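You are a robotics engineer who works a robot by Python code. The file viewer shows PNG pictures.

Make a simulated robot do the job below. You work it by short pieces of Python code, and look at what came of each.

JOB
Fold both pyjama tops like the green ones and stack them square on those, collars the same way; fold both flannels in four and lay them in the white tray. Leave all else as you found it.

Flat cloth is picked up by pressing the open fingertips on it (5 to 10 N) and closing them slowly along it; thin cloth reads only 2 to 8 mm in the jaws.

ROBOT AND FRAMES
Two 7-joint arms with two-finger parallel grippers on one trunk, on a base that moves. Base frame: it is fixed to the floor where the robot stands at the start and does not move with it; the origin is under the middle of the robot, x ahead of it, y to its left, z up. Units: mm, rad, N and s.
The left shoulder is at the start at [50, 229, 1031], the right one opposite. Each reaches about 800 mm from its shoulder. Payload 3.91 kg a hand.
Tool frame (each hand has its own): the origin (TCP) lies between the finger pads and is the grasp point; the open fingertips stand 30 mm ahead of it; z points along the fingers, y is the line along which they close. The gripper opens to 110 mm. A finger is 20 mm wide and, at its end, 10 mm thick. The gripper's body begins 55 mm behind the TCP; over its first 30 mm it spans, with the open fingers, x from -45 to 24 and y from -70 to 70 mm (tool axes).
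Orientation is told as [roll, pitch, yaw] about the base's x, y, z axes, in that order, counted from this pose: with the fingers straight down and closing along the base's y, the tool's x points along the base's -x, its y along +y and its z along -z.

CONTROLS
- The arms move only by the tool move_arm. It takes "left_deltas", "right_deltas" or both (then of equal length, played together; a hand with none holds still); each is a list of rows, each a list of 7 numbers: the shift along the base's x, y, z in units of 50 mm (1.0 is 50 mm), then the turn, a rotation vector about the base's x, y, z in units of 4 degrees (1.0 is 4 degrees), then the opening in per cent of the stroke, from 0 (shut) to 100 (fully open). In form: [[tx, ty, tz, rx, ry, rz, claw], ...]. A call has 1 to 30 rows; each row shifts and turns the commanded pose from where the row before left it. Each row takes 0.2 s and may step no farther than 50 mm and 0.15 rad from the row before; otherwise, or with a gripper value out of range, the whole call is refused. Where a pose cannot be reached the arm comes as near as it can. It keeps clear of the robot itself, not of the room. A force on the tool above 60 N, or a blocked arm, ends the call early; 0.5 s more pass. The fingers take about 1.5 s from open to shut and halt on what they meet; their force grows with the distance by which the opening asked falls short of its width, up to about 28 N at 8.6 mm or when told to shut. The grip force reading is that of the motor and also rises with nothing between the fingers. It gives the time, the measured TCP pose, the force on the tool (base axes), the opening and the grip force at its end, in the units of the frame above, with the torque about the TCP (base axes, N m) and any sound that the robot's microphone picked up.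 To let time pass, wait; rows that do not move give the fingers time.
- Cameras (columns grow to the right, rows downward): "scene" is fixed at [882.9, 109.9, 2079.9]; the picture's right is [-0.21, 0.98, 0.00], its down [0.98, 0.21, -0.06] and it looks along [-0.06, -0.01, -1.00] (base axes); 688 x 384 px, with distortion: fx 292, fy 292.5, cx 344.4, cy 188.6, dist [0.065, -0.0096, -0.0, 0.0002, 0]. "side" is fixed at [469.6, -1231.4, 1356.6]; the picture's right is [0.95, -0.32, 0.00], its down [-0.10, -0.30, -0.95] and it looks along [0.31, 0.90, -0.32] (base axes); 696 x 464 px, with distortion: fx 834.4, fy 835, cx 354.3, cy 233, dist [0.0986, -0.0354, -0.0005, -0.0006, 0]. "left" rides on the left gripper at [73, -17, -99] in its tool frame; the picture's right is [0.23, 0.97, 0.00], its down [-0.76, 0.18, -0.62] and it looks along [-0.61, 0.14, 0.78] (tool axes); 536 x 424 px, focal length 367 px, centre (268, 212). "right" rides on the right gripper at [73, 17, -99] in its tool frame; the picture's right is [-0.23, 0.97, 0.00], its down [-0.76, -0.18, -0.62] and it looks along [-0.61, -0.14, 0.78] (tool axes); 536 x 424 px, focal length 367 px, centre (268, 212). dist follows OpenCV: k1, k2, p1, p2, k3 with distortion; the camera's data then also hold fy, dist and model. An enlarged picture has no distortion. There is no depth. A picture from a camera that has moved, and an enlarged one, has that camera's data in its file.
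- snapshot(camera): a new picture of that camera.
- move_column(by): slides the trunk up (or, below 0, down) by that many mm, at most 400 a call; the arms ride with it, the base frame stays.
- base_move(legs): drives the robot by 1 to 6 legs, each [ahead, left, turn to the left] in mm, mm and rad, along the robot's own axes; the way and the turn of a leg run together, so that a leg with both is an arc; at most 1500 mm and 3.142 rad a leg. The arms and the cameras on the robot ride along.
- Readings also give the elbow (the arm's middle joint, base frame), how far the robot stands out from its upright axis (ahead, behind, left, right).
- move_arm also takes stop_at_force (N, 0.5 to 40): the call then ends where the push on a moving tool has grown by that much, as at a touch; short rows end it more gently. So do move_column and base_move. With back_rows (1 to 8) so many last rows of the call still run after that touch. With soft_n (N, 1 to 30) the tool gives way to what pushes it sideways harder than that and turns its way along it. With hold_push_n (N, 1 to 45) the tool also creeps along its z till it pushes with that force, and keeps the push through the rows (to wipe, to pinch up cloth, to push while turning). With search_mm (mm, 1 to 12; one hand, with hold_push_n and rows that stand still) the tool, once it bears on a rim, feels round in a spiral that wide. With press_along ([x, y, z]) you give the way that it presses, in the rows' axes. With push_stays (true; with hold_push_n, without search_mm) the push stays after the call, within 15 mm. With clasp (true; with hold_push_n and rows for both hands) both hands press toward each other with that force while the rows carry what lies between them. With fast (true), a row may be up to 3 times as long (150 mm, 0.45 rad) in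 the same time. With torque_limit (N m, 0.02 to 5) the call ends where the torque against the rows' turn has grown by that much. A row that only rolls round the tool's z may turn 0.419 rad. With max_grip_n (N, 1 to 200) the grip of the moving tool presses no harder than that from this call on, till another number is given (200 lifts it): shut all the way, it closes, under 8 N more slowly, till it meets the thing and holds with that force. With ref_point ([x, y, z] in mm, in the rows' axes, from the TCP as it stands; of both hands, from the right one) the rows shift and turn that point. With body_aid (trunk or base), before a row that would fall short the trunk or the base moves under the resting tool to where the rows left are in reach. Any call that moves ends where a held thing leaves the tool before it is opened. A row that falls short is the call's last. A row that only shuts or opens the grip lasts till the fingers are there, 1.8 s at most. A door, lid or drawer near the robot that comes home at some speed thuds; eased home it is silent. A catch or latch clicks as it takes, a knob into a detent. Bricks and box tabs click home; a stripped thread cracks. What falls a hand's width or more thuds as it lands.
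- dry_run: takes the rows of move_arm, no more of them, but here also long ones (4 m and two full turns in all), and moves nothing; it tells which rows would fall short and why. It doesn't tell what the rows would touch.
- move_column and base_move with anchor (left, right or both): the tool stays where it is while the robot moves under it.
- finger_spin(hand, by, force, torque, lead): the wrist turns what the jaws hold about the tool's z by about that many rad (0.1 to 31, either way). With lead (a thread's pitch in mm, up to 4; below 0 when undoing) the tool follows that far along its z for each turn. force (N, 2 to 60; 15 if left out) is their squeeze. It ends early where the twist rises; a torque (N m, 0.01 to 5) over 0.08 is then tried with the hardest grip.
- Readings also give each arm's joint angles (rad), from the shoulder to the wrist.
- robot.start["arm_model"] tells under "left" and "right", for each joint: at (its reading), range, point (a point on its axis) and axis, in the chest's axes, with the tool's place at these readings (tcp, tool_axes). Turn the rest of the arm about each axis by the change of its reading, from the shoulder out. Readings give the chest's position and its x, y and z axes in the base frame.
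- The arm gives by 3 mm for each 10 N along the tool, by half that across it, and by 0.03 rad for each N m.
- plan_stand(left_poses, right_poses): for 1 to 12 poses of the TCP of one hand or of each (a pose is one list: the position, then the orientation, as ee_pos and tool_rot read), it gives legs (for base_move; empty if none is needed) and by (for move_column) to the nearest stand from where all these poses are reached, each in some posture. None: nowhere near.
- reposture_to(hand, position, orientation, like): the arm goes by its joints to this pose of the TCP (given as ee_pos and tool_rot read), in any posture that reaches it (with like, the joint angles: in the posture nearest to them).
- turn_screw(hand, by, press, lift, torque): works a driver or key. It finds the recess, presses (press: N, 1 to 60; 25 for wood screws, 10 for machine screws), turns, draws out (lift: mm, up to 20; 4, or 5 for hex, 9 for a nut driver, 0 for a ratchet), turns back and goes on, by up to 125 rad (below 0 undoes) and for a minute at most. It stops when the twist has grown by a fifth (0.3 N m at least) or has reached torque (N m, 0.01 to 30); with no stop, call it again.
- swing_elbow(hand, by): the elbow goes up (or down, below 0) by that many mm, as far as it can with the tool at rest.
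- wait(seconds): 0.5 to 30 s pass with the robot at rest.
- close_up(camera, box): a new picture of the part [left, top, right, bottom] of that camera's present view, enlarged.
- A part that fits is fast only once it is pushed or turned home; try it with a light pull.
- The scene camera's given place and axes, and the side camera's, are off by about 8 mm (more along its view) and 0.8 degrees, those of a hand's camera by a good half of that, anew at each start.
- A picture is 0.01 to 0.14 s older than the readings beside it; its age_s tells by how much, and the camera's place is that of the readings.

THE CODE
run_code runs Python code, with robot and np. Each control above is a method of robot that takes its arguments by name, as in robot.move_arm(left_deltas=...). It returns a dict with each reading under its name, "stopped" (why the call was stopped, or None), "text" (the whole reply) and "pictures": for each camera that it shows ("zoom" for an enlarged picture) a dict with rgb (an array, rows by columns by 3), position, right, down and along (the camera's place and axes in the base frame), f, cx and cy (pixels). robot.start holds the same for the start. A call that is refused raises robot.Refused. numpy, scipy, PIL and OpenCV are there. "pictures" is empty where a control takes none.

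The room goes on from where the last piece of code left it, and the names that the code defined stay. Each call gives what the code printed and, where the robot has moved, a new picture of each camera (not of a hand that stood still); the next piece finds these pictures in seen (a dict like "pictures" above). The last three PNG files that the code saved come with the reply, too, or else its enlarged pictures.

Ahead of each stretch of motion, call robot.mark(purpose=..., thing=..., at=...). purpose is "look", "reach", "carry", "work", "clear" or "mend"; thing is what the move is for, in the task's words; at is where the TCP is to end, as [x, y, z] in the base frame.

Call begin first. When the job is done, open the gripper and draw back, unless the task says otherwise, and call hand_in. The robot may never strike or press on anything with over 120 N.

Request:
begin()

```text
The code runs in /workdir/runs/start0.
time_s: 0.0
left_ee_pos: [530.3, 66.2, 961.8]
left_tool_rot: [-0.002, 0.0, -0.007]
left_ft_force: [0.0, 0.0, 0.0]
left_torque: [0.0, 0.0, 0.0]
left_gripper_width: 110.0
left_grasp_force: 0.1
left_joint angles: [1.834, 0.286, -1.602, 1.23, 1.798, -1.695, 0.948]
left_elbow: [343.1, 297.0, 1110.1]
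right_ee_pos: [325.6, -351.0, 992.4]
right_tool_rot: [-0.003, 0.007, 0.003]
right_ft_force: [0.0, 0.0, 0.0]
right_torque: [0.0, 0.0, 0.0]
right_gripper_width: 110.0
right_grasp_force: 0.0
right_joint angles: [0.003, 2.033, 0.283, 2.101, 2.11, -1.571, 0.592]
right_elbow: [69.1, -503.9, 1174.1]
trunk travel left (down, up): [-251.0, 252.0]
robot x, y, heading: [0.3, 1.2, -0.0]
stands out: [580.0, 300.0, 360.0, 580.0]
chest position: [0.2, -0.1, 1031.2]
chest axes: [[1.0, 0.0, 0.0], [0.0, 1.0, 0.0], [0.0, 0.0, 1.0]]
at 0 s; pictures: scene, right, left, side
```

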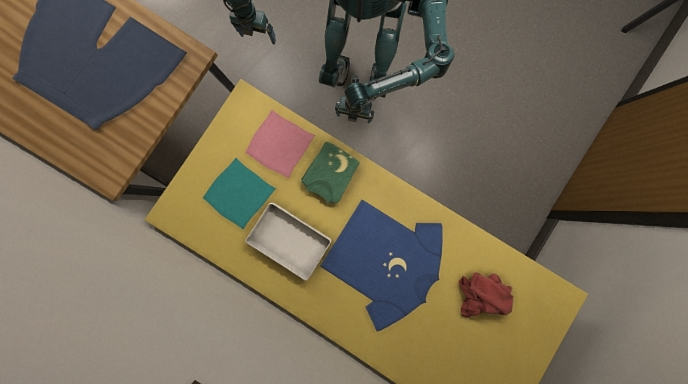

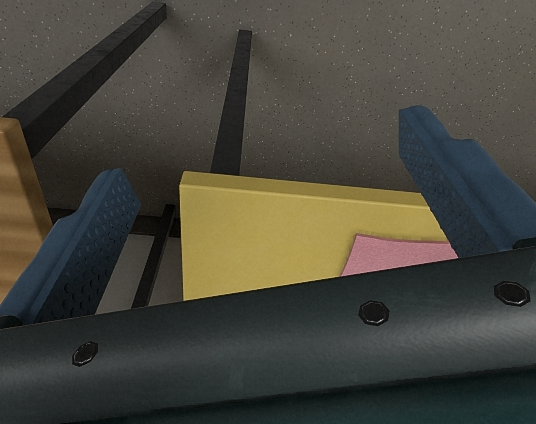

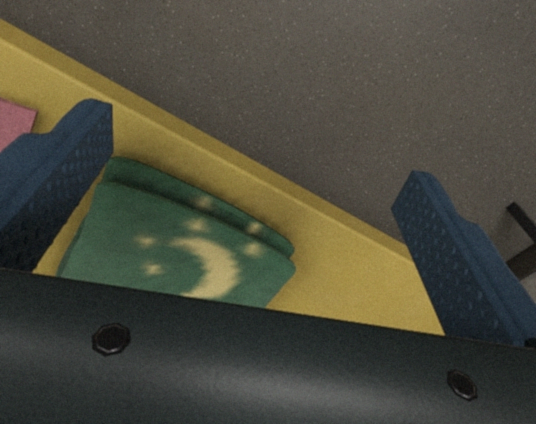

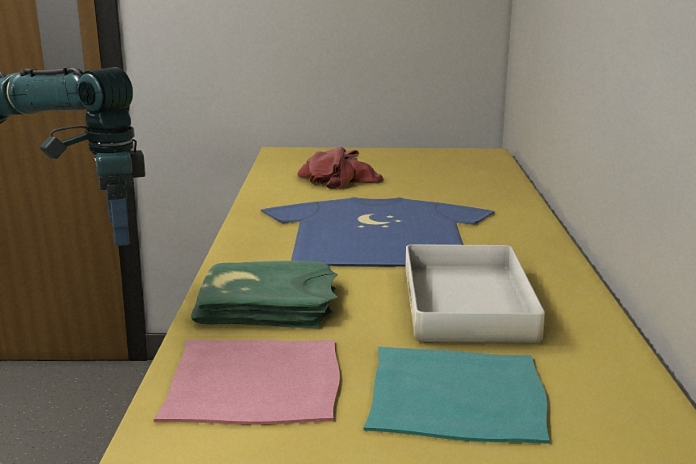

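```python
import numpy as np, cv2
from PIL import Image
print(robot.start.keys())
for k,v in robot.start['pictures'].items():
    print(k,{a:(b if a!='rgb' else b.shape) for a,b in v.items()})
print(robot.start['arm_model'])
z1=robot.close_up(camera='scene',box=[290,130,380,215])
z2=robot.close_up(camera='scene',box=[440,255,530,335])
z3=robot.close_up(camera='side',box=[170,230,370,350])
print({a:(b if a!='rgb' else b.shape) for a,b in z1['pictures']['zoom'].items()})
```

```text
dict_keys(['stopped', 'text', 'time_s', 'left_ee_pos', 'left_tool_rot', 'left_ft_force', 'left_torque', 'left_gripper_width', 'left_grasp_force', 'left_joint angles', 'left_elbow', 'right_ee_pos', 'right_tool_rot', 'right_ft_force', 'right_torque', 'right_gripper_width', 'right_grasp_force', 'right_joint angles', 'right_elbow', 'trunk travel left (down, up)', 'robot x, y, heading', 'stands out', 'chest position', 'chest axes', 'pictures', 'arm_model'])
scene {'position': array([ 882.9,  109.9, 2079.9]), 'right': array([-0.2122,  0.9772,  0.    ]), 'down': array([ 0.9753,  0.2118, -0.0635]), 'along': array([-0.062 , -0.0135, -0.998 ]), 'f': 292.0, 'cx': 344.4, 'cy': 188.6, 'fy': 292.5, 'dist': array([ 0.065 , -0.0096, -0.    ,  0.0002,  0.    ]), 'model': 'radial', 'age_s': 0.092, 'rgb': (384, 688, 3)}
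right {'position': array([ 253.7, -334. , 1091.4]), 'right': array([ 0.2247,  0.9744, -0.0046]), 'down': array([ 0.7669, -0.1739,  0.6177]), 'along': array([ 0.6011, -0.1423, -0.7863]), 'f': 367.1, 'cx': 268.0, 'cy': 212.0, 'age_s': 0.085, 'rgb': (424, 536, 3)}
left {'position': array([ 458.3,   49.7, 1060.5]), 'right': array([-0.2203,  0.9754, -0.0021]), 'down': array([0.7634, 0.1738, 0.6222]), 'along': array([ 0.6072,  0.1355, -0.7829]), 'f': 367.1, 'cx': 268.0, 'cy': 212.0, 'age_s': 0.085, 'rgb': (424, 536, 3)}
side {'position': array([  469.6, -1231.4,  1356.6]), 'right': array([ 0.9463, -0.3232,  0.    ]), 'down': array([-0.1028, -0.301 , -0.9481]), 'along': array([ 0.3064,  0.8972, -0.3181]), 'f': 834.4, 'cx': 354.3, 'cy': 233.0, 'fy': 835.0, 'dist': array([ 0.0986, -0.0354, -0.0005, -0.0006,  0.    ]), 'model': 'radial', 'age_s': 0.104, 'rgb': (464, 696, 3)}
{'left': {'at': [1.83521, 0.28676, -1.60151, 1.23011, 1.79734, -1.69471, 0.94789], 'range': [[-1.15192, 2.96706], [-0.40143, 2.56563], [-2.56563, 2.56563], [0.03491, 2.51327], [-2.86234, 2.86234], [-2.00713, 2.00713], [-3.00197, 3.00197]], 'point': [[50.0, 164.6, 0.0], [50.0, 229.0, 0.0], [136.1, 255.3, 23.3], [342.6, 297.5, 78.6], [413.3, 231.5, 95.0], [530.4, 66.5, 120.6], [530.4, 66.3, 65.6]], 'axis': [[0.0, -1.0, 0.0], [-0.2613, 0.0, 0.9653], [-0.9259, -0.2828, -0.2506], [0.2528, 0.0294, -0.9671], [-0.574, 0.8092, -0.1255], [-0.8157, -0.5784, 0.0014], [0.0, 0.0024, 1.0]], 'slides': [False, False, False, False, False, False, False], 'tcp': [530.4, 66.0, -69.4], 'tool_axes': [[-1.0, 0.0062, 0.0], [0.0062, 1.0, -0.0024], [0.0, -0.0024, -1.0]]}, 'right': {'at': [0.00349, 2.03278, 0.28222, 2.10085, 2.10993, -1.57132, 0.59097], 'range': [[-1.15192, 2.96706], [-0.40143, 2.56563], [-2.56563, 2.56563], [0.03491, 2.51327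], [-2.86234, 2.86234], [-2.00713, 2.00713], [-3.00197, 3.00197]], 'point': [[50.0, -164.6, 0.0], [50.0, -229.0, 0.0], [49.9, -312.3, 41.4], [68.7, -504.0, 143.2], [157.9, -464.5, 152.8], [327.0, -350.3, 151.3], [326.6, -350.5, 96.3]], 'axis': [[0.0, -1.0, 0.0], [-1.0, 0.0, -0.0035], [-0.0016, -0.8952, 0.4457], [-0.2816, 0.4281, 0.8588], [0.8287, 0.5597, -0.0072], [0.5597, -0.8287, -0.0012], [-0.007, -0.0033, -1.0]], 'slides': [False, False, False, False, False, False, False], 'tcp': [325.6, -351.0, -38.7], 'tool_axes': [[-1.0, -0.0031, 0.0071], [-0.0031, 1.0, -0.0033], [-0.007, -0.0033, -1.0]]}}
{'position': array([ 882.9,  109.9, 2079.9]), 'right': array([-0.2122,  0.9772,  0.    ]), 'down': array([ 0.9753,  0.2118, -0.0635]), 'along': array([-0.062 , -0.0135, -0.998 ]), 'f': 1317.6, 'cx': 386.0, 'cy': 263.3, 'age_s': 0.092, 'rgb': (382, 688, 3)}
at 0 s; pictures: 002_zoom.png, 003_zoom.png, 004_zoom.png
```

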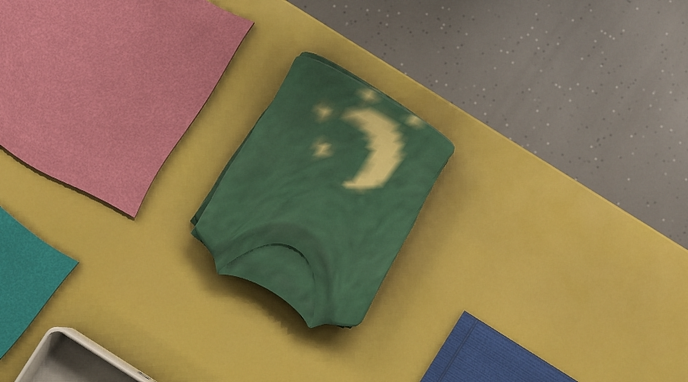

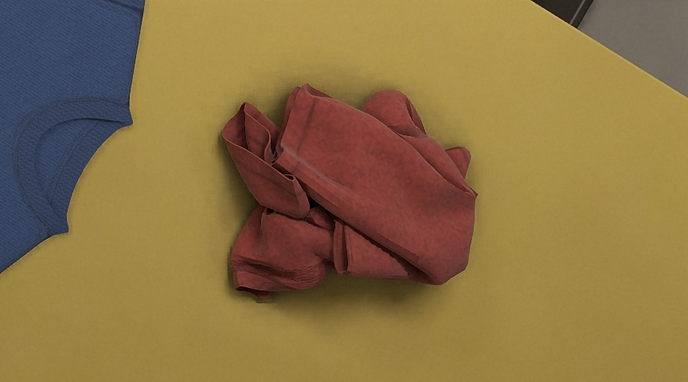

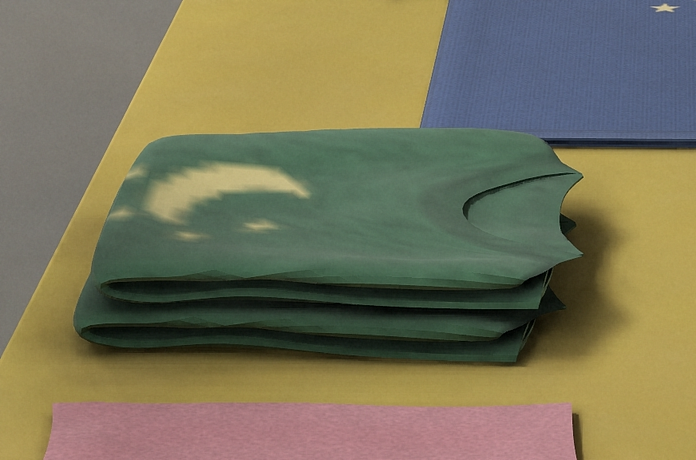

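```python
z1=robot.close_up(camera='scene',box=[305,190,465,340])
z2=robot.close_up(camera='side',box=[280,130,400,200])
z3=robot.close_up(camera='scene',box=[185,100,345,290])
```

```text
at 0 s; pictures: 005_zoom.png, 006_zoom.png, 007_zoom.png
```

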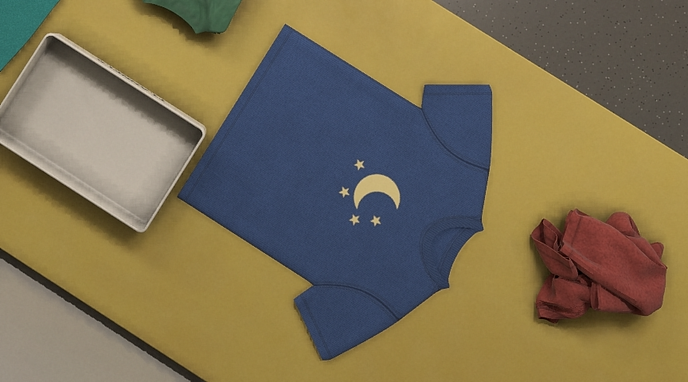

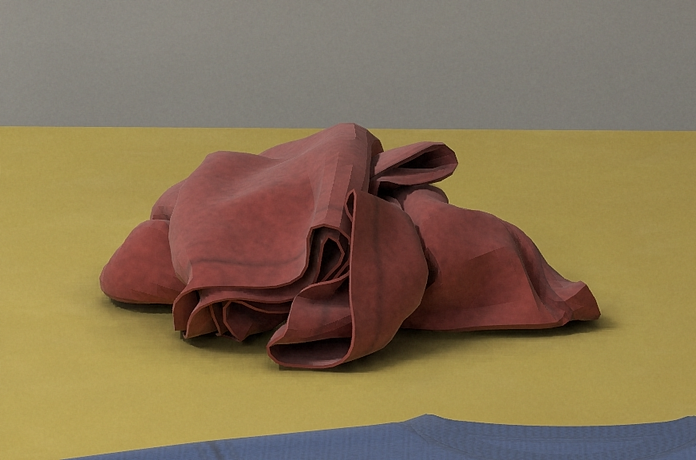

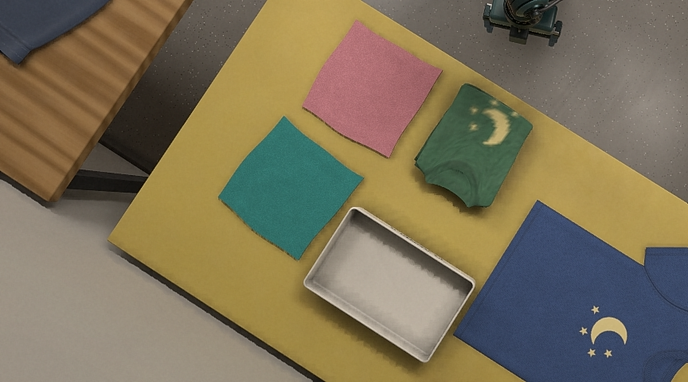

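```python
z1=robot.close_up(camera='scene',box=[0,0,240,210])
z2=robot.close_up(camera='side',box=[250,170,560,350])
z3=robot.close_up(camera='side',box=[140,320,570,460])
```

```text
at 0 s; pictures: 008_zoom.png, 009_zoom.png, 010_zoom.png
```

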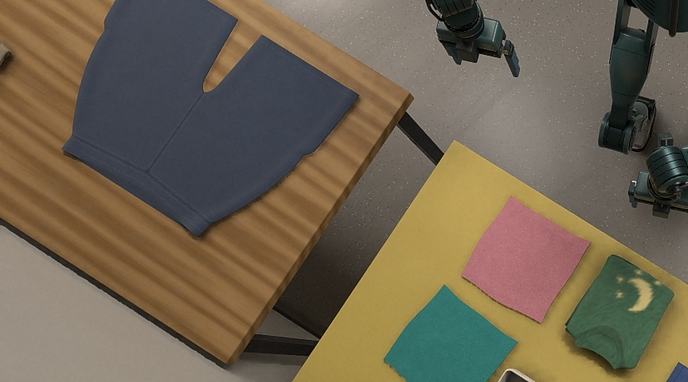

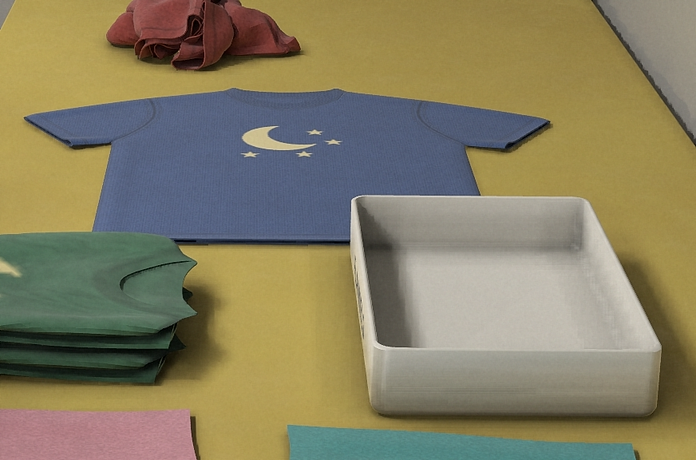

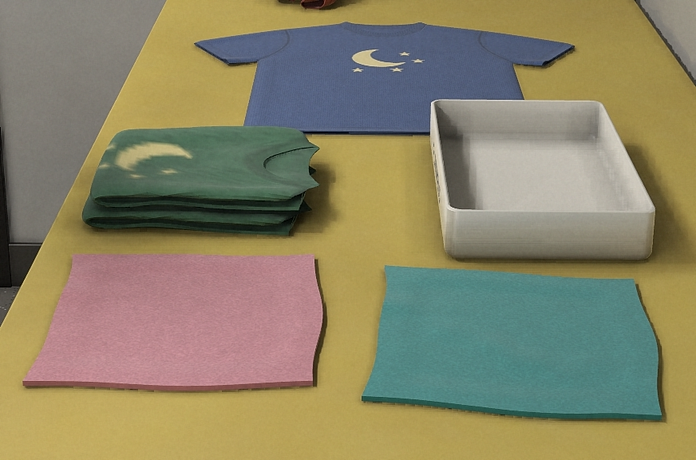

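```python
S0=robot.start['pictures']
def ray(cam,u,v):
    if 'dist' in cam and cam['dist'] is not None:
        K=np.array([[cam['f'],0,cam['cx']],[0,cam.get('fy',cam['f']),cam['cy']],[0,0,1]])
        p=cv2.undistortPoints(np.array([[[u,v]]],float),K,np.array(cam['dist'],float))[0,0]
    else:
        p=[(u-cam['cx'])/cam['f'],(v-cam['cy'])/cam.get('fy',cam['f'])]
    d=np.array(cam['along'])+p[0]*np.array(cam['right'])+p[1]*np.array(cam['down'])
    return np.array(cam['position'],float),d/np.linalg.norm(d)
def onz(cam,u,v,z):
    o,d=ray(cam,u,v); return o+d*(z-o[2])/d[2]
def proj(cam,P):
    P=np.atleast_2d(np.array(P,float))-cam['position']
    x=P@cam['right'];y=P@cam['down'];z=P@cam['along']
    x=x/z;y=y/z
    if 'dist' in cam:
        k1,k2,p1,p2,k3=cam['dist'];r2=x*x+y*y;g=1+k1*r2+k2*r2*r2+k3*r2**3
        x,y=x*g+2*p1*x*y+p2*(r2+2*x*x),y*g+p1*(r2+2*y*y)+2*p2*x*y
    return np.stack([cam['cx']+cam['f']*x,cam['cy']+cam.get('fy',cam['f'])*y],-1)
def tri(*rs):
    A=np.zeros((3,3));b=np.zeros(3)
    for o,d in rs:
        M=np.eye(3)-np.outer(d,d);A+=M;b+=M@o
    p=np.linalg.solve(A,b)
    return p,[np.linalg.norm((np.eye(3)-np.outer(d,d))@(p-o)) for o,d in rs]
zA=robot.close_up(camera='scene',box=[185,100,345,290])['pictures']['zoom']
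zB=robot.close_up(camera='side',box=[140,320,570,460])['pictures']['zoom']
zC=robot.close_up(camera='scene',box=[305,190,465,340])['pictures']['zoom']
zD=robot.close_up(camera='side',box=[250,170,560,350])['pictures']['zoom']
np.set_printoptions(precision=1,suppress=True)
pairs={'pink1':((357,20),(23,382)),'pink2':((442,70),(74,255)),'pink3':((388,157),(313,255)),'pink4':((303,106),(312,382)),
'teal1':((284,116),(362,397)),'teal2':((363,177),(386,266)),'teal3':((299,260),(635,280)),'teal4':((218,197),(661,416)),
'tray1':((355,207),(446,209)),'tray2':((475,282),(431,100)),'tray3':((427,362),(600,101)),'tray4':((304,283),(655,210))}
for k,(a,b) in pairs.items():
    print(k,*tri(ray(zA,*a),ray(zB,*b)))
pairs={'slv near a':((424,85),(72,145)),'slv near b':((491,85),(25,117)),'far a':((294,299),(505,149)),'far b':((323,360),(551,121)),'neck n':((483,229),(231,88)),'neck f':((448,288),(337,89))}
for k,(a,b) in pairs.items():
    print(k,*tri(ray(zC,*a),ray(zD,*b)))
print('tab',*tri(ray(S0['scene'],587,294),ray(S0['side'],261,147)))
```

```text
pink1 [ 531.2 -291.   808.9] [np.float64(0.9822150775206768), np.float64(0.9822150775208067)]
pink2 [599.7 -84.7 810.2] [np.float64(1.513426034678727), np.float64(1.5134260346786266)]
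pink3 [ 808.  -156.   810.5] [np.float64(3.4006129174212174), np.float64(3.4006129174214905)]
pink4 [ 740.4 -361.9  808.7] [np.float64(1.6777436760671232), np.float64(1.6777436760668074)]
teal1 [ 769.7 -396.2  809.9] [np.float64(2.578623159744835), np.float64(2.5786231597450633)]
teal2 [ 862.3 -198.9  810.9] [np.float64(2.5812316392468793), np.float64(2.5812316392470183)]
teal3 [1063.  -291.5  809.1] [np.float64(3.6055955017414494), np.float64(3.6055955017414716)]
teal4 [ 968.7 -491.5  810.7] [np.float64(4.260525901991868), np.float64(4.260525901991766)]
tray1 [ 925.3 -189.7  854. ] [np.float64(4.3981915098031354), np.float64(4.398191509803102)]
tray2 [1022.7   85.7  856.1] [np.float64(4.091426343912752), np.float64(4.09142634391282)]
tray3 [1200.7   25.4  855.3] [np.float64(4.243245784577417), np.float64(4.243245784577849)]
tray4 [1100.1 -255.9  856. ] [np.float64(3.084184074168746), np.float64(3.08418407416836)]
slv near a [878.1 425.  810.4] [np.float64(5.643006950989383), np.float64(5.643006950989441)]
slv near b [855.9 534.2 808.8] [np.float64(4.114997399203244), np.float64(4.114997399203343)]
far a [1264.6  286.5  809.8] [np.float64(6.112114589192536), np.float64(6.11211458919251)]
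far b [1348.9  352.9  810.1] [np.float64(6.590034102231281), np.float64(6.590034102230954)]
neck n [1087.4  567.5  808.8] [np.float64(7.220640531492371), np.float64(7.220640531492557)]
neck f [1192.6  529.9  808.7] [np.float64(7.579671100729953), np.float64(7.579671100729479)]
tab [1004.4 1157.2  808.3] [np.float64(10.854949876052084), np.float64(10.8549498760522)]
at 0 s; pictures: 012_zoom.png, 013_zoom.png, 014_zoom.png
```

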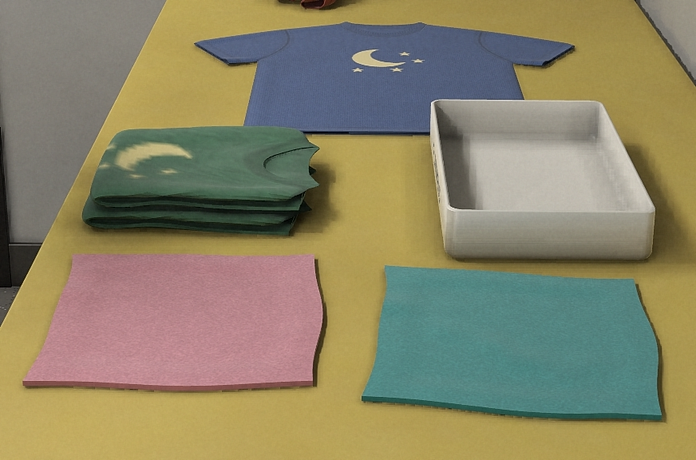

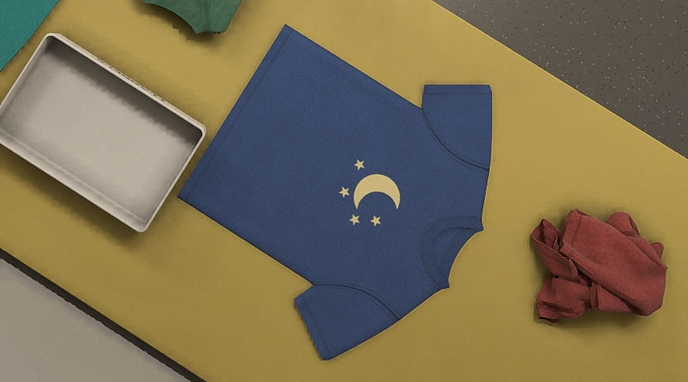

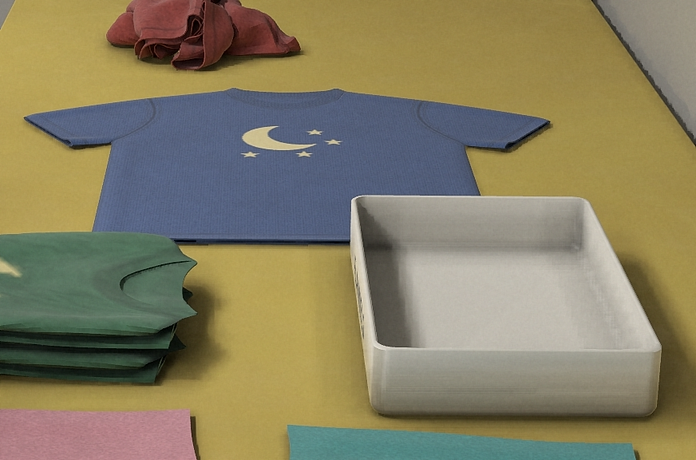

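```python
ZT=805.
c=S0['scene']
A=onz(c,241,79.5,ZT);B=onz(c,587.5,294,ZT);C=onz(c,146,220,ZT)
print(A,B,C,np.linalg.norm(B-A),np.linalg.norm(C-A))
ev=(B-A)/np.linalg.norm(B-A); eu=np.array([ev[1],-ev[0],0]); TH=np.arctan2(eu[1],eu[0]); print(eu,ev,np.degrees(TH),TH)
O=np.array([A[0],A[1],0])
def W(u,v,z=0): return O+eu*u+ev*v+np.array([0,0,z])
def T(P): P=np.array(P,float)-O; return np.array([P@eu,P@ev,P[2]])
print('robot',T([0,0,0]), 'C',T(C))
def plan(cam,u0,u1,v0,v1,z=ZT+3,s=1.0,grid=50,name=None,pts=None):
    # picture: up = +u (away from robot), left = +v
    h=int((u1-u0)*s);w=int((v1-v0)*s)
    uu=u1-(np.arange(h)+.5)/s; vv=v1-(np.arange(w)+.5)/s
    U,V=np.meshgrid(uu,vv,indexing='ij')
    P=O+U[...,None]*eu+V[...,None]*ev+np.array([0,0,z])
    px=proj(cam,P.reshape(-1,3)).reshape(h,w,2).astype(np.float32)
    im=cv2.remap(np.ascontiguousarray(cam['rgb']),px[...,0],px[...,1],cv2.INTER_CUBIC)
    if grid:
        ov=im.copy()
        for u in range(int(np.ceil(u0/grid))*grid,int(u1)+1,grid):
            y=int((u1-u)*s);cv2.line(ov,(0,y),(w,y),(255,255,255),1)
        for v in range(int(np.ceil(v0/grid))*grid,int(v1)+1,grid):
            x=int((v1-v)*s);cv2.line(ov,(x,0),(x,h),(255,255,255),1)
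        im=cv2.addWeighted(im,.75,ov,.25,0)
        for u in range(int(np.ceil(u0/grid))*grid,int(u1)+1,grid):
            y=int((u1-u)*s);cv2.putText(im,str(u),(2,y-2),0,.4,(255,255,255),1)
        for v in range(int(np.ceil(v0/grid))*grid,int(v1)+1,grid):
            x=int((v1-v)*s);cv2.putText(im,str(v),(x+2,12),0,.4,(255,255,255),1)
    if pts is not None:
        for p in pts: cv2.circle(im,(int((v1-p[1])*s),int((u1-p[0])*s)),4,(0,255,255),1)
    if name: Image.fromarray(im).save(name)
    return im
def zoomT(u0,u1,v0,v1,z=ZT,cam='scene'):
    P=[W(u,v,z) for u in (u0,u1) for v in (v0,v1)]
    px=proj(S0[cam],P); H,Wd=S0[cam]['rgb'].shape[:2]
    box=[max(0,int(px[:,0].min())),max(0,int(px[:,1].min())),min(Wd,int(px[:,0].max())+1),min(H,int(px[:,1].max())+1)]
    return robot.close_up(camera=cam,box=box)['pictures']['zoom']
plan(c,-200,800,-200,1900,s=.6,grid=100,name='a.png')
plan(zoomT(-20,750,-20,700),-20,750,-20,700,s=1.3,name='b.png')
plan(zoomT(-20,750,550,1500),-20,750,550,1500,s=1.2,name='c.png');
```

```text
[ 430.2 -455.1  805. ] [1014.7 1158.4  805. ] [1111.8 -699.7  805. ] 1716.0909165787734 724.1620375057926
[ 0.9 -0.3  0. ] [0.3 0.9 0. ] -19.914687428021356 -0.34757686512449393
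robot [-559.5  281.3    0. ] C [724.2   2.2 805. ]
at 0 s; pictures: a.png, b.png, c.png
```

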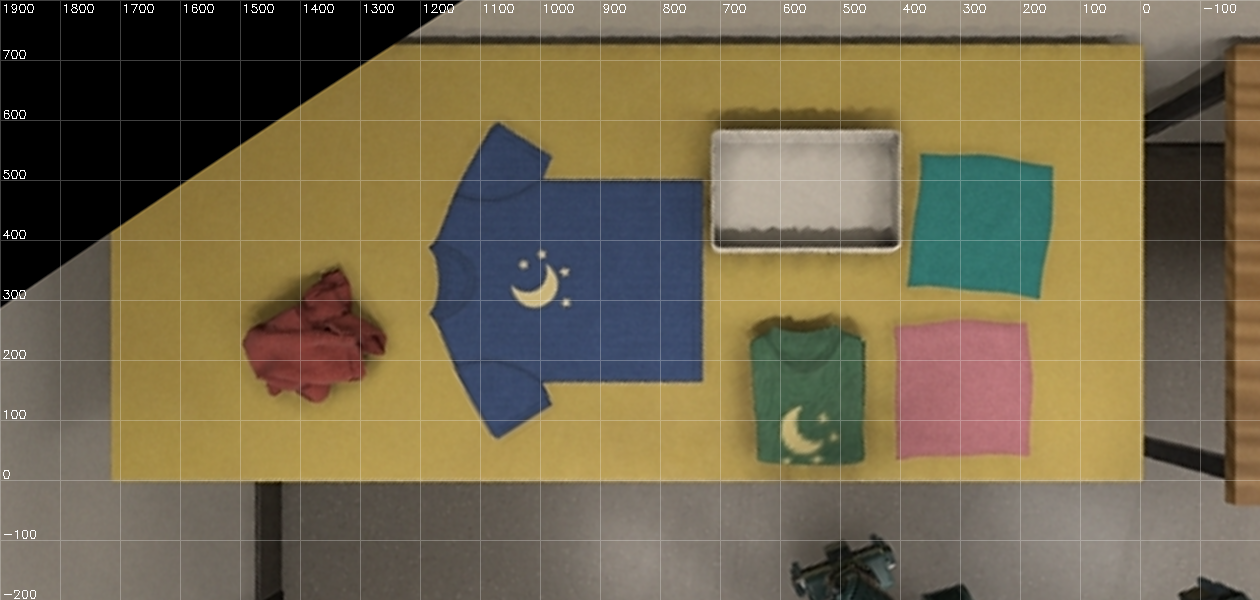

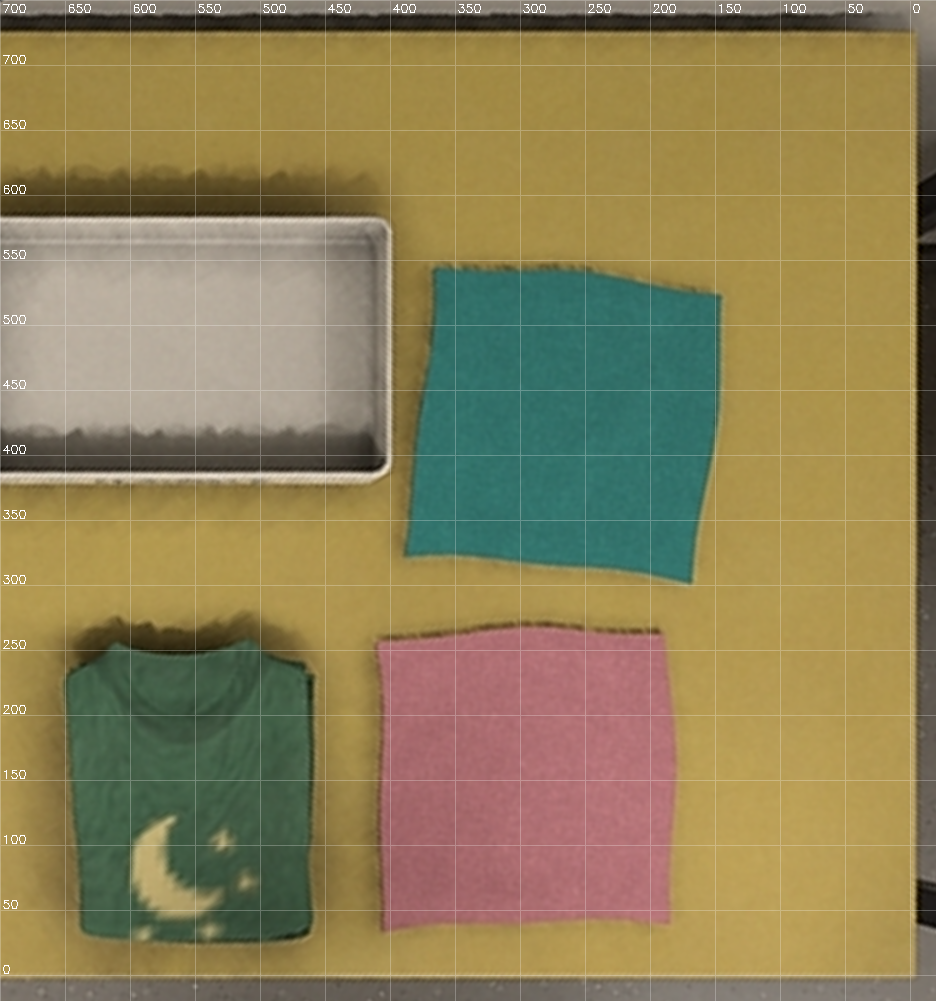

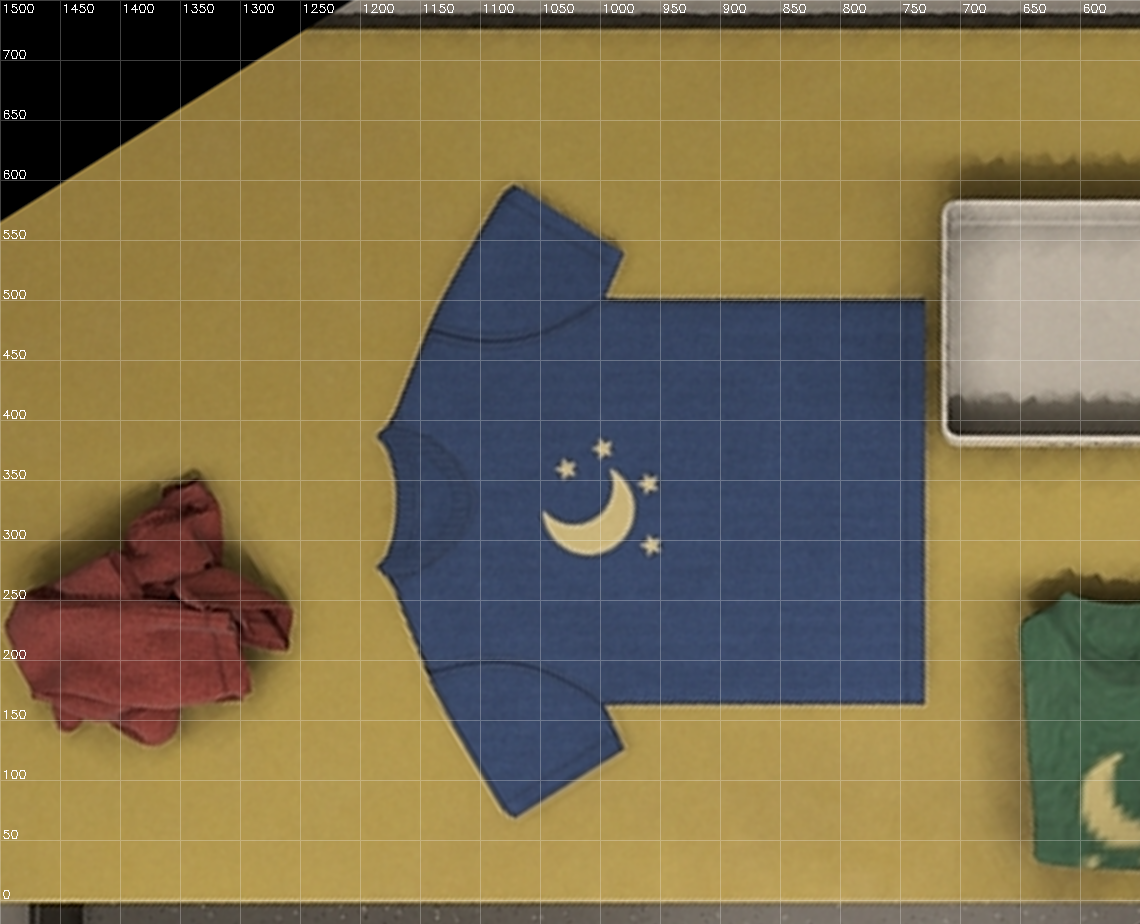

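```python
z1=robot.close_up(camera='side',box=[255,190,371,267])
z2=robot.close_up(camera='side',box=[400,185,516,262])
z3=robot.close_up(camera='scene',box=[0,0,115,64])
```

```text
at 0 s; pictures: 017_zoom.png, 018_zoom.png, 019_zoom.png
```

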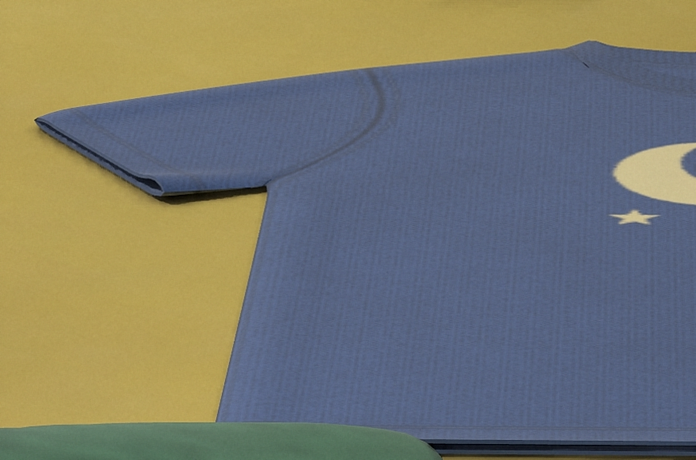

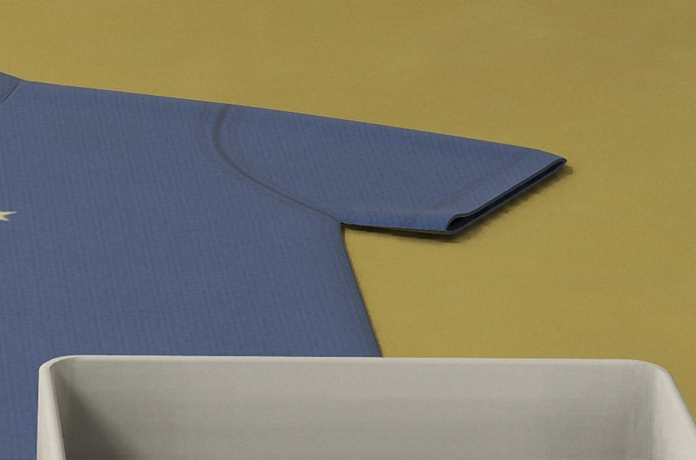

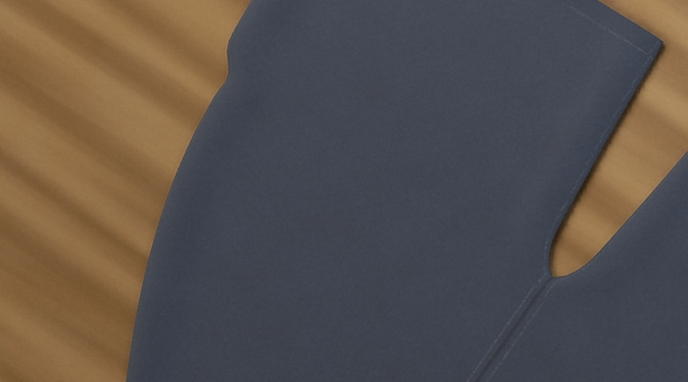

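```python
z1=robot.close_up(camera='scene',box=[220,0,470,135])['pictures']['zoom']
print(proj(z1,[[0,0,0],[100,0,0],[0,0,800],[100,0,800],[200,0,800],[50,229,1031]]))
zg=robot.close_up(camera='scene',box=[290,130,380,215])['pictures']['zoom']
zs=robot.close_up(camera='side',box=[170,230,370,350])['pictures']['zoom']
for k,(a,b) in {'collarR':((219,273),(583,255)),'collarL':((310,328),(583,177)),'star':((321,149),(260,226)),'star2':((323,112),(188,236)),'moon tip':((343,186),(309,195))}.items():
    p,e=tri(ray(zg,*a),ray(zs,*b));print(k,T(p),e)
print(T(onz(c,540,243,0)))
print(robot.start['text'])
```

```text
[[372.8 233.6]
 [364.8 270.1]
 [391.1  30.6]
 [378.3  88.2]
 [365.4 146.2]
 [559.9 -13.9]]
collarR [255.2 514.3 835.5] [np.float64(2.97232190573181), np.float64(2.9723219057320995)]
collarL [252.3 614.9 834.3] [np.float64(3.9005021339369184), np.float64(3.900502133936865)]
star [104.6 533.1 840.6] [np.float64(2.820274399226264), np.float64(2.8202743992264105)]
star2 [ 74.  516.  842.4] [np.float64(2.735519410042624), np.float64(2.7355194100426656)]
moon tip [123.1 569.7 841.6] [np.float64(3.1448014991933424), np.float64(3.1448014991934796)]
[-277.2 1950.1    0. ]
time_s: 0.0
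left_ee_pos: [530.3, 66.2, 961.8]
left_tool_rot: [-0.002, 0.0, -0.007]
left_ft_force: [0.0, 0.0, 0.0]
left_torque: [0.0, 0.0, 0.0]
left_gripper_width: 110.0
left_grasp_force: 0.1
left_joint angles: [1.834, 0.286, -1.602, 1.23, 1.798, -1.695, 0.948]
left_elbow: [343.1, 297.0, 1110.1]
right_ee_pos: [325.6, -351.0, 992.4]
right_tool_rot: [-0.003, 0.007, 0.003]
right_ft_force: [0.0, 0.0, 0.0]
right_torque: [0.0, 0.0, 0.0]
right_gripper_width: 110.0
right_grasp_force: 0.0
right_joint angles: [0.003, 2.033, 0.283, 2.101, 2.11, -1.571, 0.592]
right_elbow: [69.1, -503.9, 1174.1]
trunk travel left (down, up): [-251.0, 252.0]
robot x, y, heading: [0.3, 1.2, -0.0]
stands out: [580.0, 300.0, 360.0, 580.0]
chest position: [0.2, -0.1, 1031.2]
chest axes: [[1.0, 0.0, 0.0], [0.0, 1.0, 0.0], [0.0, 0.0, 1.0]]
at 0 s; pictures: 020_zoom.png, 021_zoom.png, 022_zoom.png
```

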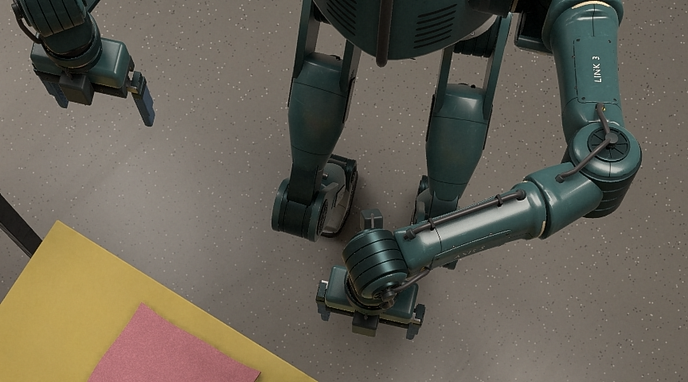

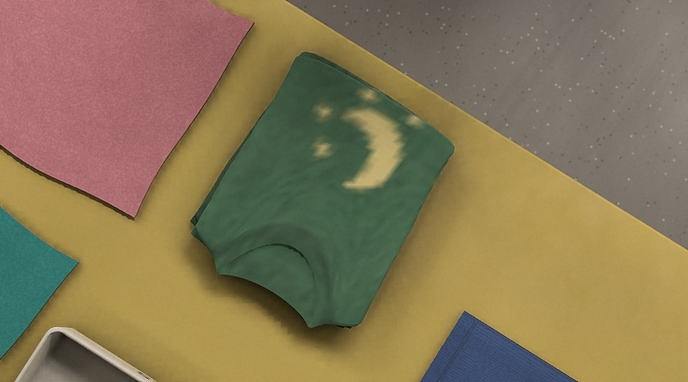

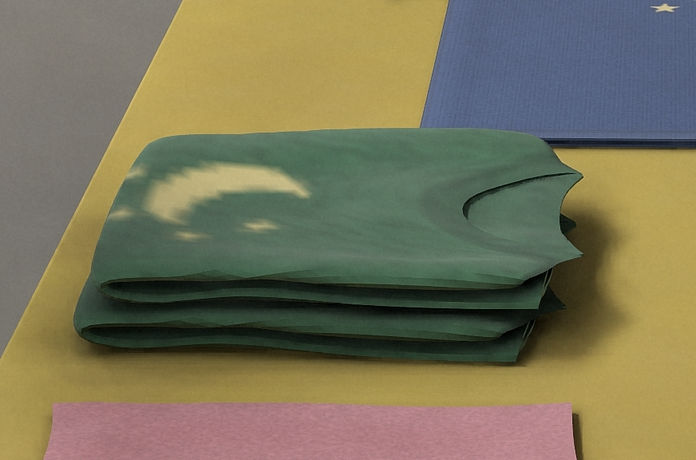

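```python
from scipy.spatial.transform import Rotation as Ro, Slerp
R0=np.diag([-1.,1,-1])
def Rof(rpy): return Ro.from_euler('xyz',rpy).as_matrix()@R0
def rpyof(R): return Ro.from_matrix(R@R0.T).as_euler('xyz')
last=robot.start
def pose(h,r=None):
    r=r or last
    return np.array(r[h+'_ee_pos'],float),Rof(r[h+'_tool_rot'])
def tips(h,r=None):
    r=r or last
    p,R=pose(h,r);w=r[h+'_gripper_width']/2
    return np.array([p+R@np.array([sx*10,sy*(w+d),30]) for sy in(-1,1) for d in (0,10) for sx in (-1,1)])
def showpts(cam,P,name):
    im=cam['rgb'].copy()
    for q in proj(cam,P): cv2.circle(im,(int(round(q[0])),int(round(q[1]))),2,(255,0,0),-1)
    if name: Image.fromarray(im).save(name)
    return im
def zoomP(cam,P,half=40):
    q=proj(S0[cam],P).mean(0);H,Wd=S0[cam]['rgb'].shape[:2]
    a=half*Wd/H
    x=np.clip(q[0],a,Wd-a);y=np.clip(q[1],half,H-half)
    return robot.close_up(camera=cam,box=[int(x-a),int(y-half),int(x+a),int(y+half)])['pictures']['zoom']
showpts(zoomP('side',tips('left'),40),tips('left'),'a.png')
showpts(zoomP('scene',tips('left'),32),tips('left'),'b.png')
showpts(zoomP('scene',tips('right'),32),tips('right'),'c.png');
```

```text
at 0 s; pictures: a.png, b.png, c.png
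```

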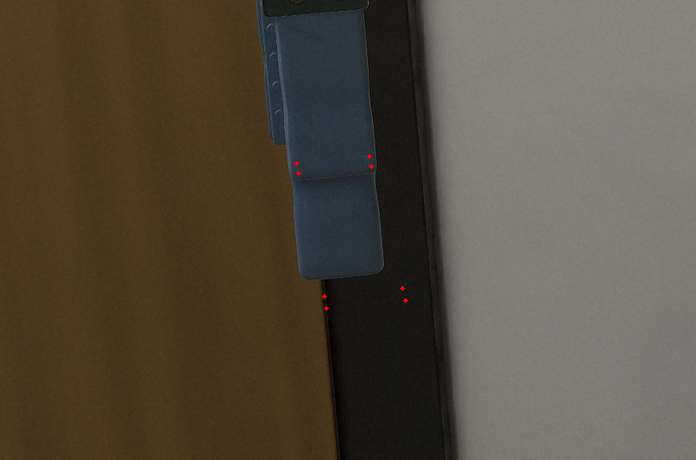

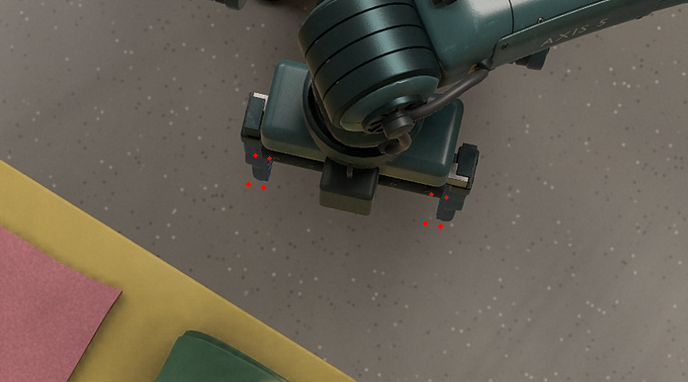

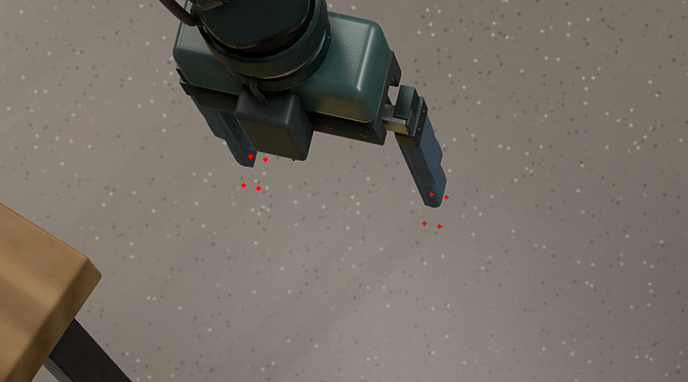

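```python
from scipy.optimize import least_squares
AM=robot.start['arm_model']
def fk(h,q):
    m=AM[h];R=np.eye(3);t=np.zeros(3);pts=[]
    for i in range(7):
        a=np.array(m['axis'][i]);a=a/np.linalg.norm(a);p=np.array(m['point'][i])
        pts.append(R@p+t)
        Ri=Ro.from_rotvec(a*(q[i]-m['at'][i])).as_matrix()
        t=R@(p-Ri@p)+t;R=R@Ri
    return R@np.array(m['tcp'])+t,R@np.array(m['tool_axes']).T,pts
def ik(h,p,R,q0,w=0.02):
    lo,hi=np.array(AM[h]['range']).T
    q0=np.clip(q0,lo+.021,hi-.021)
    def f(q):
        a,b,_=fk(h,q)
        return np.r_[(a-p)/10,Ro.from_matrix(b@R.T).as_rotvec()*20,w*(q-q0)]
    s=least_squares(f,q0,bounds=(lo+.02,hi-.02),max_nfev=60)
    a,b,pts=fk(h,s.x)
    return s.x,np.linalg.norm(a-p),np.linalg.norm(Ro.from_matrix(b@R.T).as_rotvec()),pts[3]
for h in('left','right'):
    a,b,pts=fk(h,last[h+'_joint angles']);print(a,np.linalg.norm(pts[3]-pts[1]),np.linalg.norm(pts[5]-pts[3]),np.linalg.norm(a-pts[5]))
    print(fk(h,np.zeros(7))[0],fk(h,np.zeros(7))[1])
# orientation in table axes: yaw (deg) about vertical, then lean: fingers lean towards direction (du,dv) by tilt deg
def Rt(yaw=0,tilt=0,dirdeg=0):
    ax=np.array([np.sin(np.radians(dirdeg)),-np.cos(np.radians(dirdeg)),0])
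    return Ro.from_rotvec(ax*np.radians(tilt)).as_matrix()@Ro.from_euler('z',yaw,degrees=True).as_matrix()@R0
RT=Ro.from_euler('z',TH).as_matrix()
print(Rt(0,30,0)[:,2]*100)
np.set_printoptions(precision=2,suppress=True)
def chk(h,stand,u,v,z,R,zc=1031,q0=None,hd=0):
    Rh=Ro.from_euler('z',hd,degrees=True).as_matrix()
    p=Rh.T@np.array([u-stand[0],v-stand[1],z-zc])
    q0=np.array(last[h+'_joint angles']) if q0 is None else q0
    return ik(h,p,Rh.T@R,q0)
st=(-210,950)
for zc in (1031,1100,1180):
  print(zc)
  for h,v,y in (('left',1140,-90),('right',748,90)):
    for (u,z,t,d) in ((244,840,0,0),(244,1030,0,0),(200,850,45,0),(420,840,0,0),(420,850,30,180),(250,1030,0,0)):
        print(h,u,z,t,*chk(h,st,u,v,z,Rt(y,t,d),zc))
```

```text
[530.1  65.7 -70.1] 310.62029886417224 300.65568324482047 190.00065789359792
[  50.1  229.  -800. ] [[-1.  0.  0.]
 [ 0.  1.  0.]
 [-0.  0. -1.]]
[ 325.7 -350.8  -38.6] 310.6137917235066 300.679546884433 190.0064472579446
[  49.9 -229.1 -800. ] [[-1.  0.  0.]
 [ 0.  1. -0.]
 [ 0. -0. -1.]]
[ 50.    0.  -86.6]
1031
left 244 840 0 [ 1.66  0.79 -1.69  1.82  1.62 -1.5  -0.55] 0.00019930190808791135 1.8375067392717449e-06 [281.34 435.4   19.05]
left 244 1030 0 [ 1.88  0.7  -1.39  1.63  1.84 -1.93 -0.57] 0.00018736370759843738 1.5622405736600855e-06 [286.6 414.2  78.8]
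left 200 850 45 [ 1.85  0.97 -2.09  2.49  0.63 -1.31  0.17] 0.00025324920612346605 3.6108943849679604e-06 [235.87 473.96  43.95]
left 420 840 0 [ 1.61  0.3  -1.68  0.76  1.66 -1.53 -1.12] 0.0006544013719533744 3.5949475588023456e-06 [351.52 303.08   9.07]
left 420 850 30 [ 1.58  0.01 -1.81  0.13  1.87 -1.91 -1.44] 36.70976668441897 0.16357475343602063 [360.11 211.27  -1.48]
left 250 1030 0 [ 1.88  0.69 -1.4   1.6   1.84 -1.93 -0.59] 0.0004825837715979737 4.19192473926624e-06 [288.27 411.51  80.03]
right 244 840 0 [-1.    2.49  0.8   1.83  1.95 -1.11 -0.66] 0.0003757772905601919 2.9750841571530166e-06 [ 272.52 -405.26  126.08]
right 244 1030 0 [-0.66  2.54  0.88  1.63  2.28 -1.49 -0.83] 0.00030572065578632893 2.110228932208867e-06 [ 221.53 -392.3   200.97]
right 200 850 45 [-0.87  2.36  0.58  2.49  0.6  -1.08  0.44] 0.37788533824412485 0.0010135419792423749 [ 235.76 -438.67  134.21]
right 420 840 0 [-1.13  2.55  0.87  1.38  2.02 -1.01 -0.99] 56.32826518987338 0.23025595699749227 [ 295.43 -390.39  100.98]
right 420 850 30 [-1.13  2.55  0.88  1.27  2.27 -1.31 -1.11] 97.56365792176717 0.4527867902788591 [ 295.43 -390.31  101.11]
right 250 1030 0 [-0.68  2.55  0.89  1.61  2.27 -1.49 -0.84] 0.0003236997249996967 2.161011628726761e-06 [ 225.71 -390.17  199.07]
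1100
left 244 840 0 [ 1.58  0.77 -1.81  1.79  1.53 -1.34 -0.54] 0.0001982117020751597 1.949597805729868e-06 [286.58 430.27  -1.63]
left 244 1030 0 [ 1.8   0.76 -1.49  1.74  1.78 -1.78 -0.56] 0.00019102286063309273 1.640845568968465e-06 [282.12 428.    54.81]
left 200 850 45 [ 1.65  0.92 -2.17  2.41  0.36 -1.29  0.27] 0.0015468395486052057 6.763958525581285e-06 [252.15 464.81   4.14]
left 420 840 0 [ 1.5   0.28 -1.71  0.71  1.64 -1.41 -1.14] 0.0007243679173234145 4.047158958907295e-06 [352.27 296.12 -24.81]
left 420 850 30 [ 1.46  0.01 -1.56  0.13  1.6  -1.81 -1.44] 38.27368582741801 0.17678297344852542 [358.24 211.35 -34.06]
left 250 1030 0 [ 1.8   0.75 -1.49  1.72  1.77 -1.78 -0.57] 0.00018942211226816023 1.6469574971026455e-06 [284.28 425.31  55.31]
right 244 840 0 [-1.13  2.55  0.73  1.8   1.86 -0.95 -0.62] 0.00032576720829431276 2.003651174200497e-06 [ 294.72 -392.04  100.05]
right 244 1030 0 [-0.77  2.5   0.86  1.75  2.16 -1.35 -0.77] 0.0002796806996106601 2.5068231675099534e-06 [ 237.63 -403.14  175.92]
right 200 850 45 [-1.09  2.48  0.5   2.41  0.33 -1.12  0.66] 0.0003907876779509342 3.4386998518462573e-06 [ 280.3  -412.42   98.98]
right 420 840 0 [-1.13  2.55  0.71  1.47  2.03 -0.79 -0.97] 77.10203642711807 0.2679729303688018 [ 295.26 -392.22   98.41]
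right 420 850 30 [-1.13  2.55  0.74  1.36  2.3  -1.11 -1.13] 112.68289706304327 0.4906763281962426 [ 295.31 -391.91   98.81]
right 250 1030 0 [-0.78  2.51  0.86  1.72  2.17 -1.35 -0.78] 0.0015398788019855664 8.003221061315574e-06 [ 240.61 -399.83  175.97]
1180
left 244 840 0 [ 1.48  0.71 -1.93  1.7   1.44 -1.17 -0.54] 0.0001939995853702554 2.0804708628519633e-06 [296.24 416.   -29.72]
left 244 1030 0 [ 1.71  0.79 -1.62  1.81  1.68 -1.59 -0.55] 0.00019789278688556107 1.7683713160912496e-06 [280.21 435.25  30.82]
left 200 850 45 [ 1.43  0.84 -2.22  2.24  0.12 -1.24  0.38] 0.0016121229501311078 6.086739091153941e-06 [264.67 449.22 -43.65]
left 420 840 0 [ 1.36  0.18 -1.73  0.51  1.64 -1.29 -1.24] 0.001339040125036697 6.310983289709322e-06 [350.69 266.08 -68.53]
left 420 850 30 [ 1.34  0.01 -1.63  0.13  1.65 -1.65 -1.45] 44.990277172082656 0.21301863299165993 [352.01 211.65 -70.53]
left 250 1030 0 [ 1.71  0.78 -1.62  1.79  1.68 -1.59 -0.57] 0.00019528745941473427 1.7702869484148533e-06 [282.54 432.61  30.9 ]
right 244 840 0 [-1.13  2.55  0.52  1.87  1.77 -0.63 -0.58] 36.766856144961444 0.10515433423053784 [ 294.61 -394.82   95.65]
right 244 1030 0 [-0.97  2.45  0.9   1.82  1.97 -1.24 -0.67] 0.0008724403565023574 4.891307701386958e-06 [ 261.87 -414.7   130.8 ]
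right 200 850 45 [-1.13  2.55  0.31  2.3   0.13 -0.91  0.85] 31.915749980764723 0.11286003695371133 [ 293.42 -397.9    93.26]
right 420 840 0 [-1.13  2.55  0.56  1.56  2.01 -0.57 -0.94] 115.33047582179283 0.30969644284073106 [ 294.78 -394.27   96.17]
right 420 850 30 [-1.13  2.55  0.59  1.46  2.32 -0.89 -1.15] 141.68418240060146 0.5430295292201613 [ 294.93 -393.74   96.7 ]
right 250 1030 0 [-0.99  2.45  0.92  1.79  1.96 -1.25 -0.68] 0.011066455146434092 3.972776144348901e-05 [ 265.08 -413.92  126.59]
at 0 s; pictures: none, as the robot has not moved
```

```python
st=(-200,950)
rng=np.random.default_rng(0)
lo,hi=np.array(AM['right']['range']).T
sols=[]
for i in range(40):
    q0=rng.uniform(lo,hi);q0[0]=1.6;q0[1]=.8
    q,e,a,el=chk('right',st,245,748,900,Rt(90),1130,q0)
    if e<1 and a<.01 and el[1]<-300: sols.append(q);print(q,el)
```

```text
[ 2.18  0.53 -2.55  1.86 -1.13  0.89  2.47] [ 282.71 -376.99  142.92]
[ 1.1   0.78 -1.1   1.86 -1.85  1.78  2.54] [ 262.32 -433.96  -96.94]
[ 0.87  0.65 -0.78  1.86 -2.04  1.99  2.45] [ 254.68 -405.49 -153.09]
[ 1.03  0.75 -1.    1.86  1.24 -1.84 -0.62] [ 260.14 -427.2  -114.21]
[-1.01  2.55  0.69  1.86 -1.21  0.96  2.51] [ 282.06 -392.53  126.05]
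[-1.01  2.55  0.69  1.86 -1.21  0.96  2.51] [ 282.06 -392.53  126.05]
[ 1.11  0.78 -1.12  1.86  1.29 -1.77 -0.6 ] [ 262.65 -434.76  -94.49]
[ 1.06  0.76 -1.04  1.86  1.26 -1.82 -0.61] [ 261.05 -430.14 -107.18]
[ 1.1   0.78 -1.1   1.86  1.29 -1.78 -0.6 ] [ 262.34 -433.92  -96.96]
[ 2.18  0.53 -2.55  1.86 -1.13  0.89  2.47] [ 282.7  -376.99  142.92]
[ 0.87  0.65 -0.78  1.86 -2.04  1.99  2.45] [ 254.68 -405.49 -153.09]
[ 2.04  0.67 -2.33  1.86 -1.3   1.06  2.55] [ 280.88 -409.47  102.97]
[ 1.84  0.78 -2.05  1.86  1.68 -1.24 -0.56] [ 277.61 -433.27   54.27]
[ 1.14  0.79 -1.15  1.86  1.31 -1.75 -0.59] [ 263.45 -436.8   -87.98]
at 0 s; pictures: none, as the robot has not moved
```

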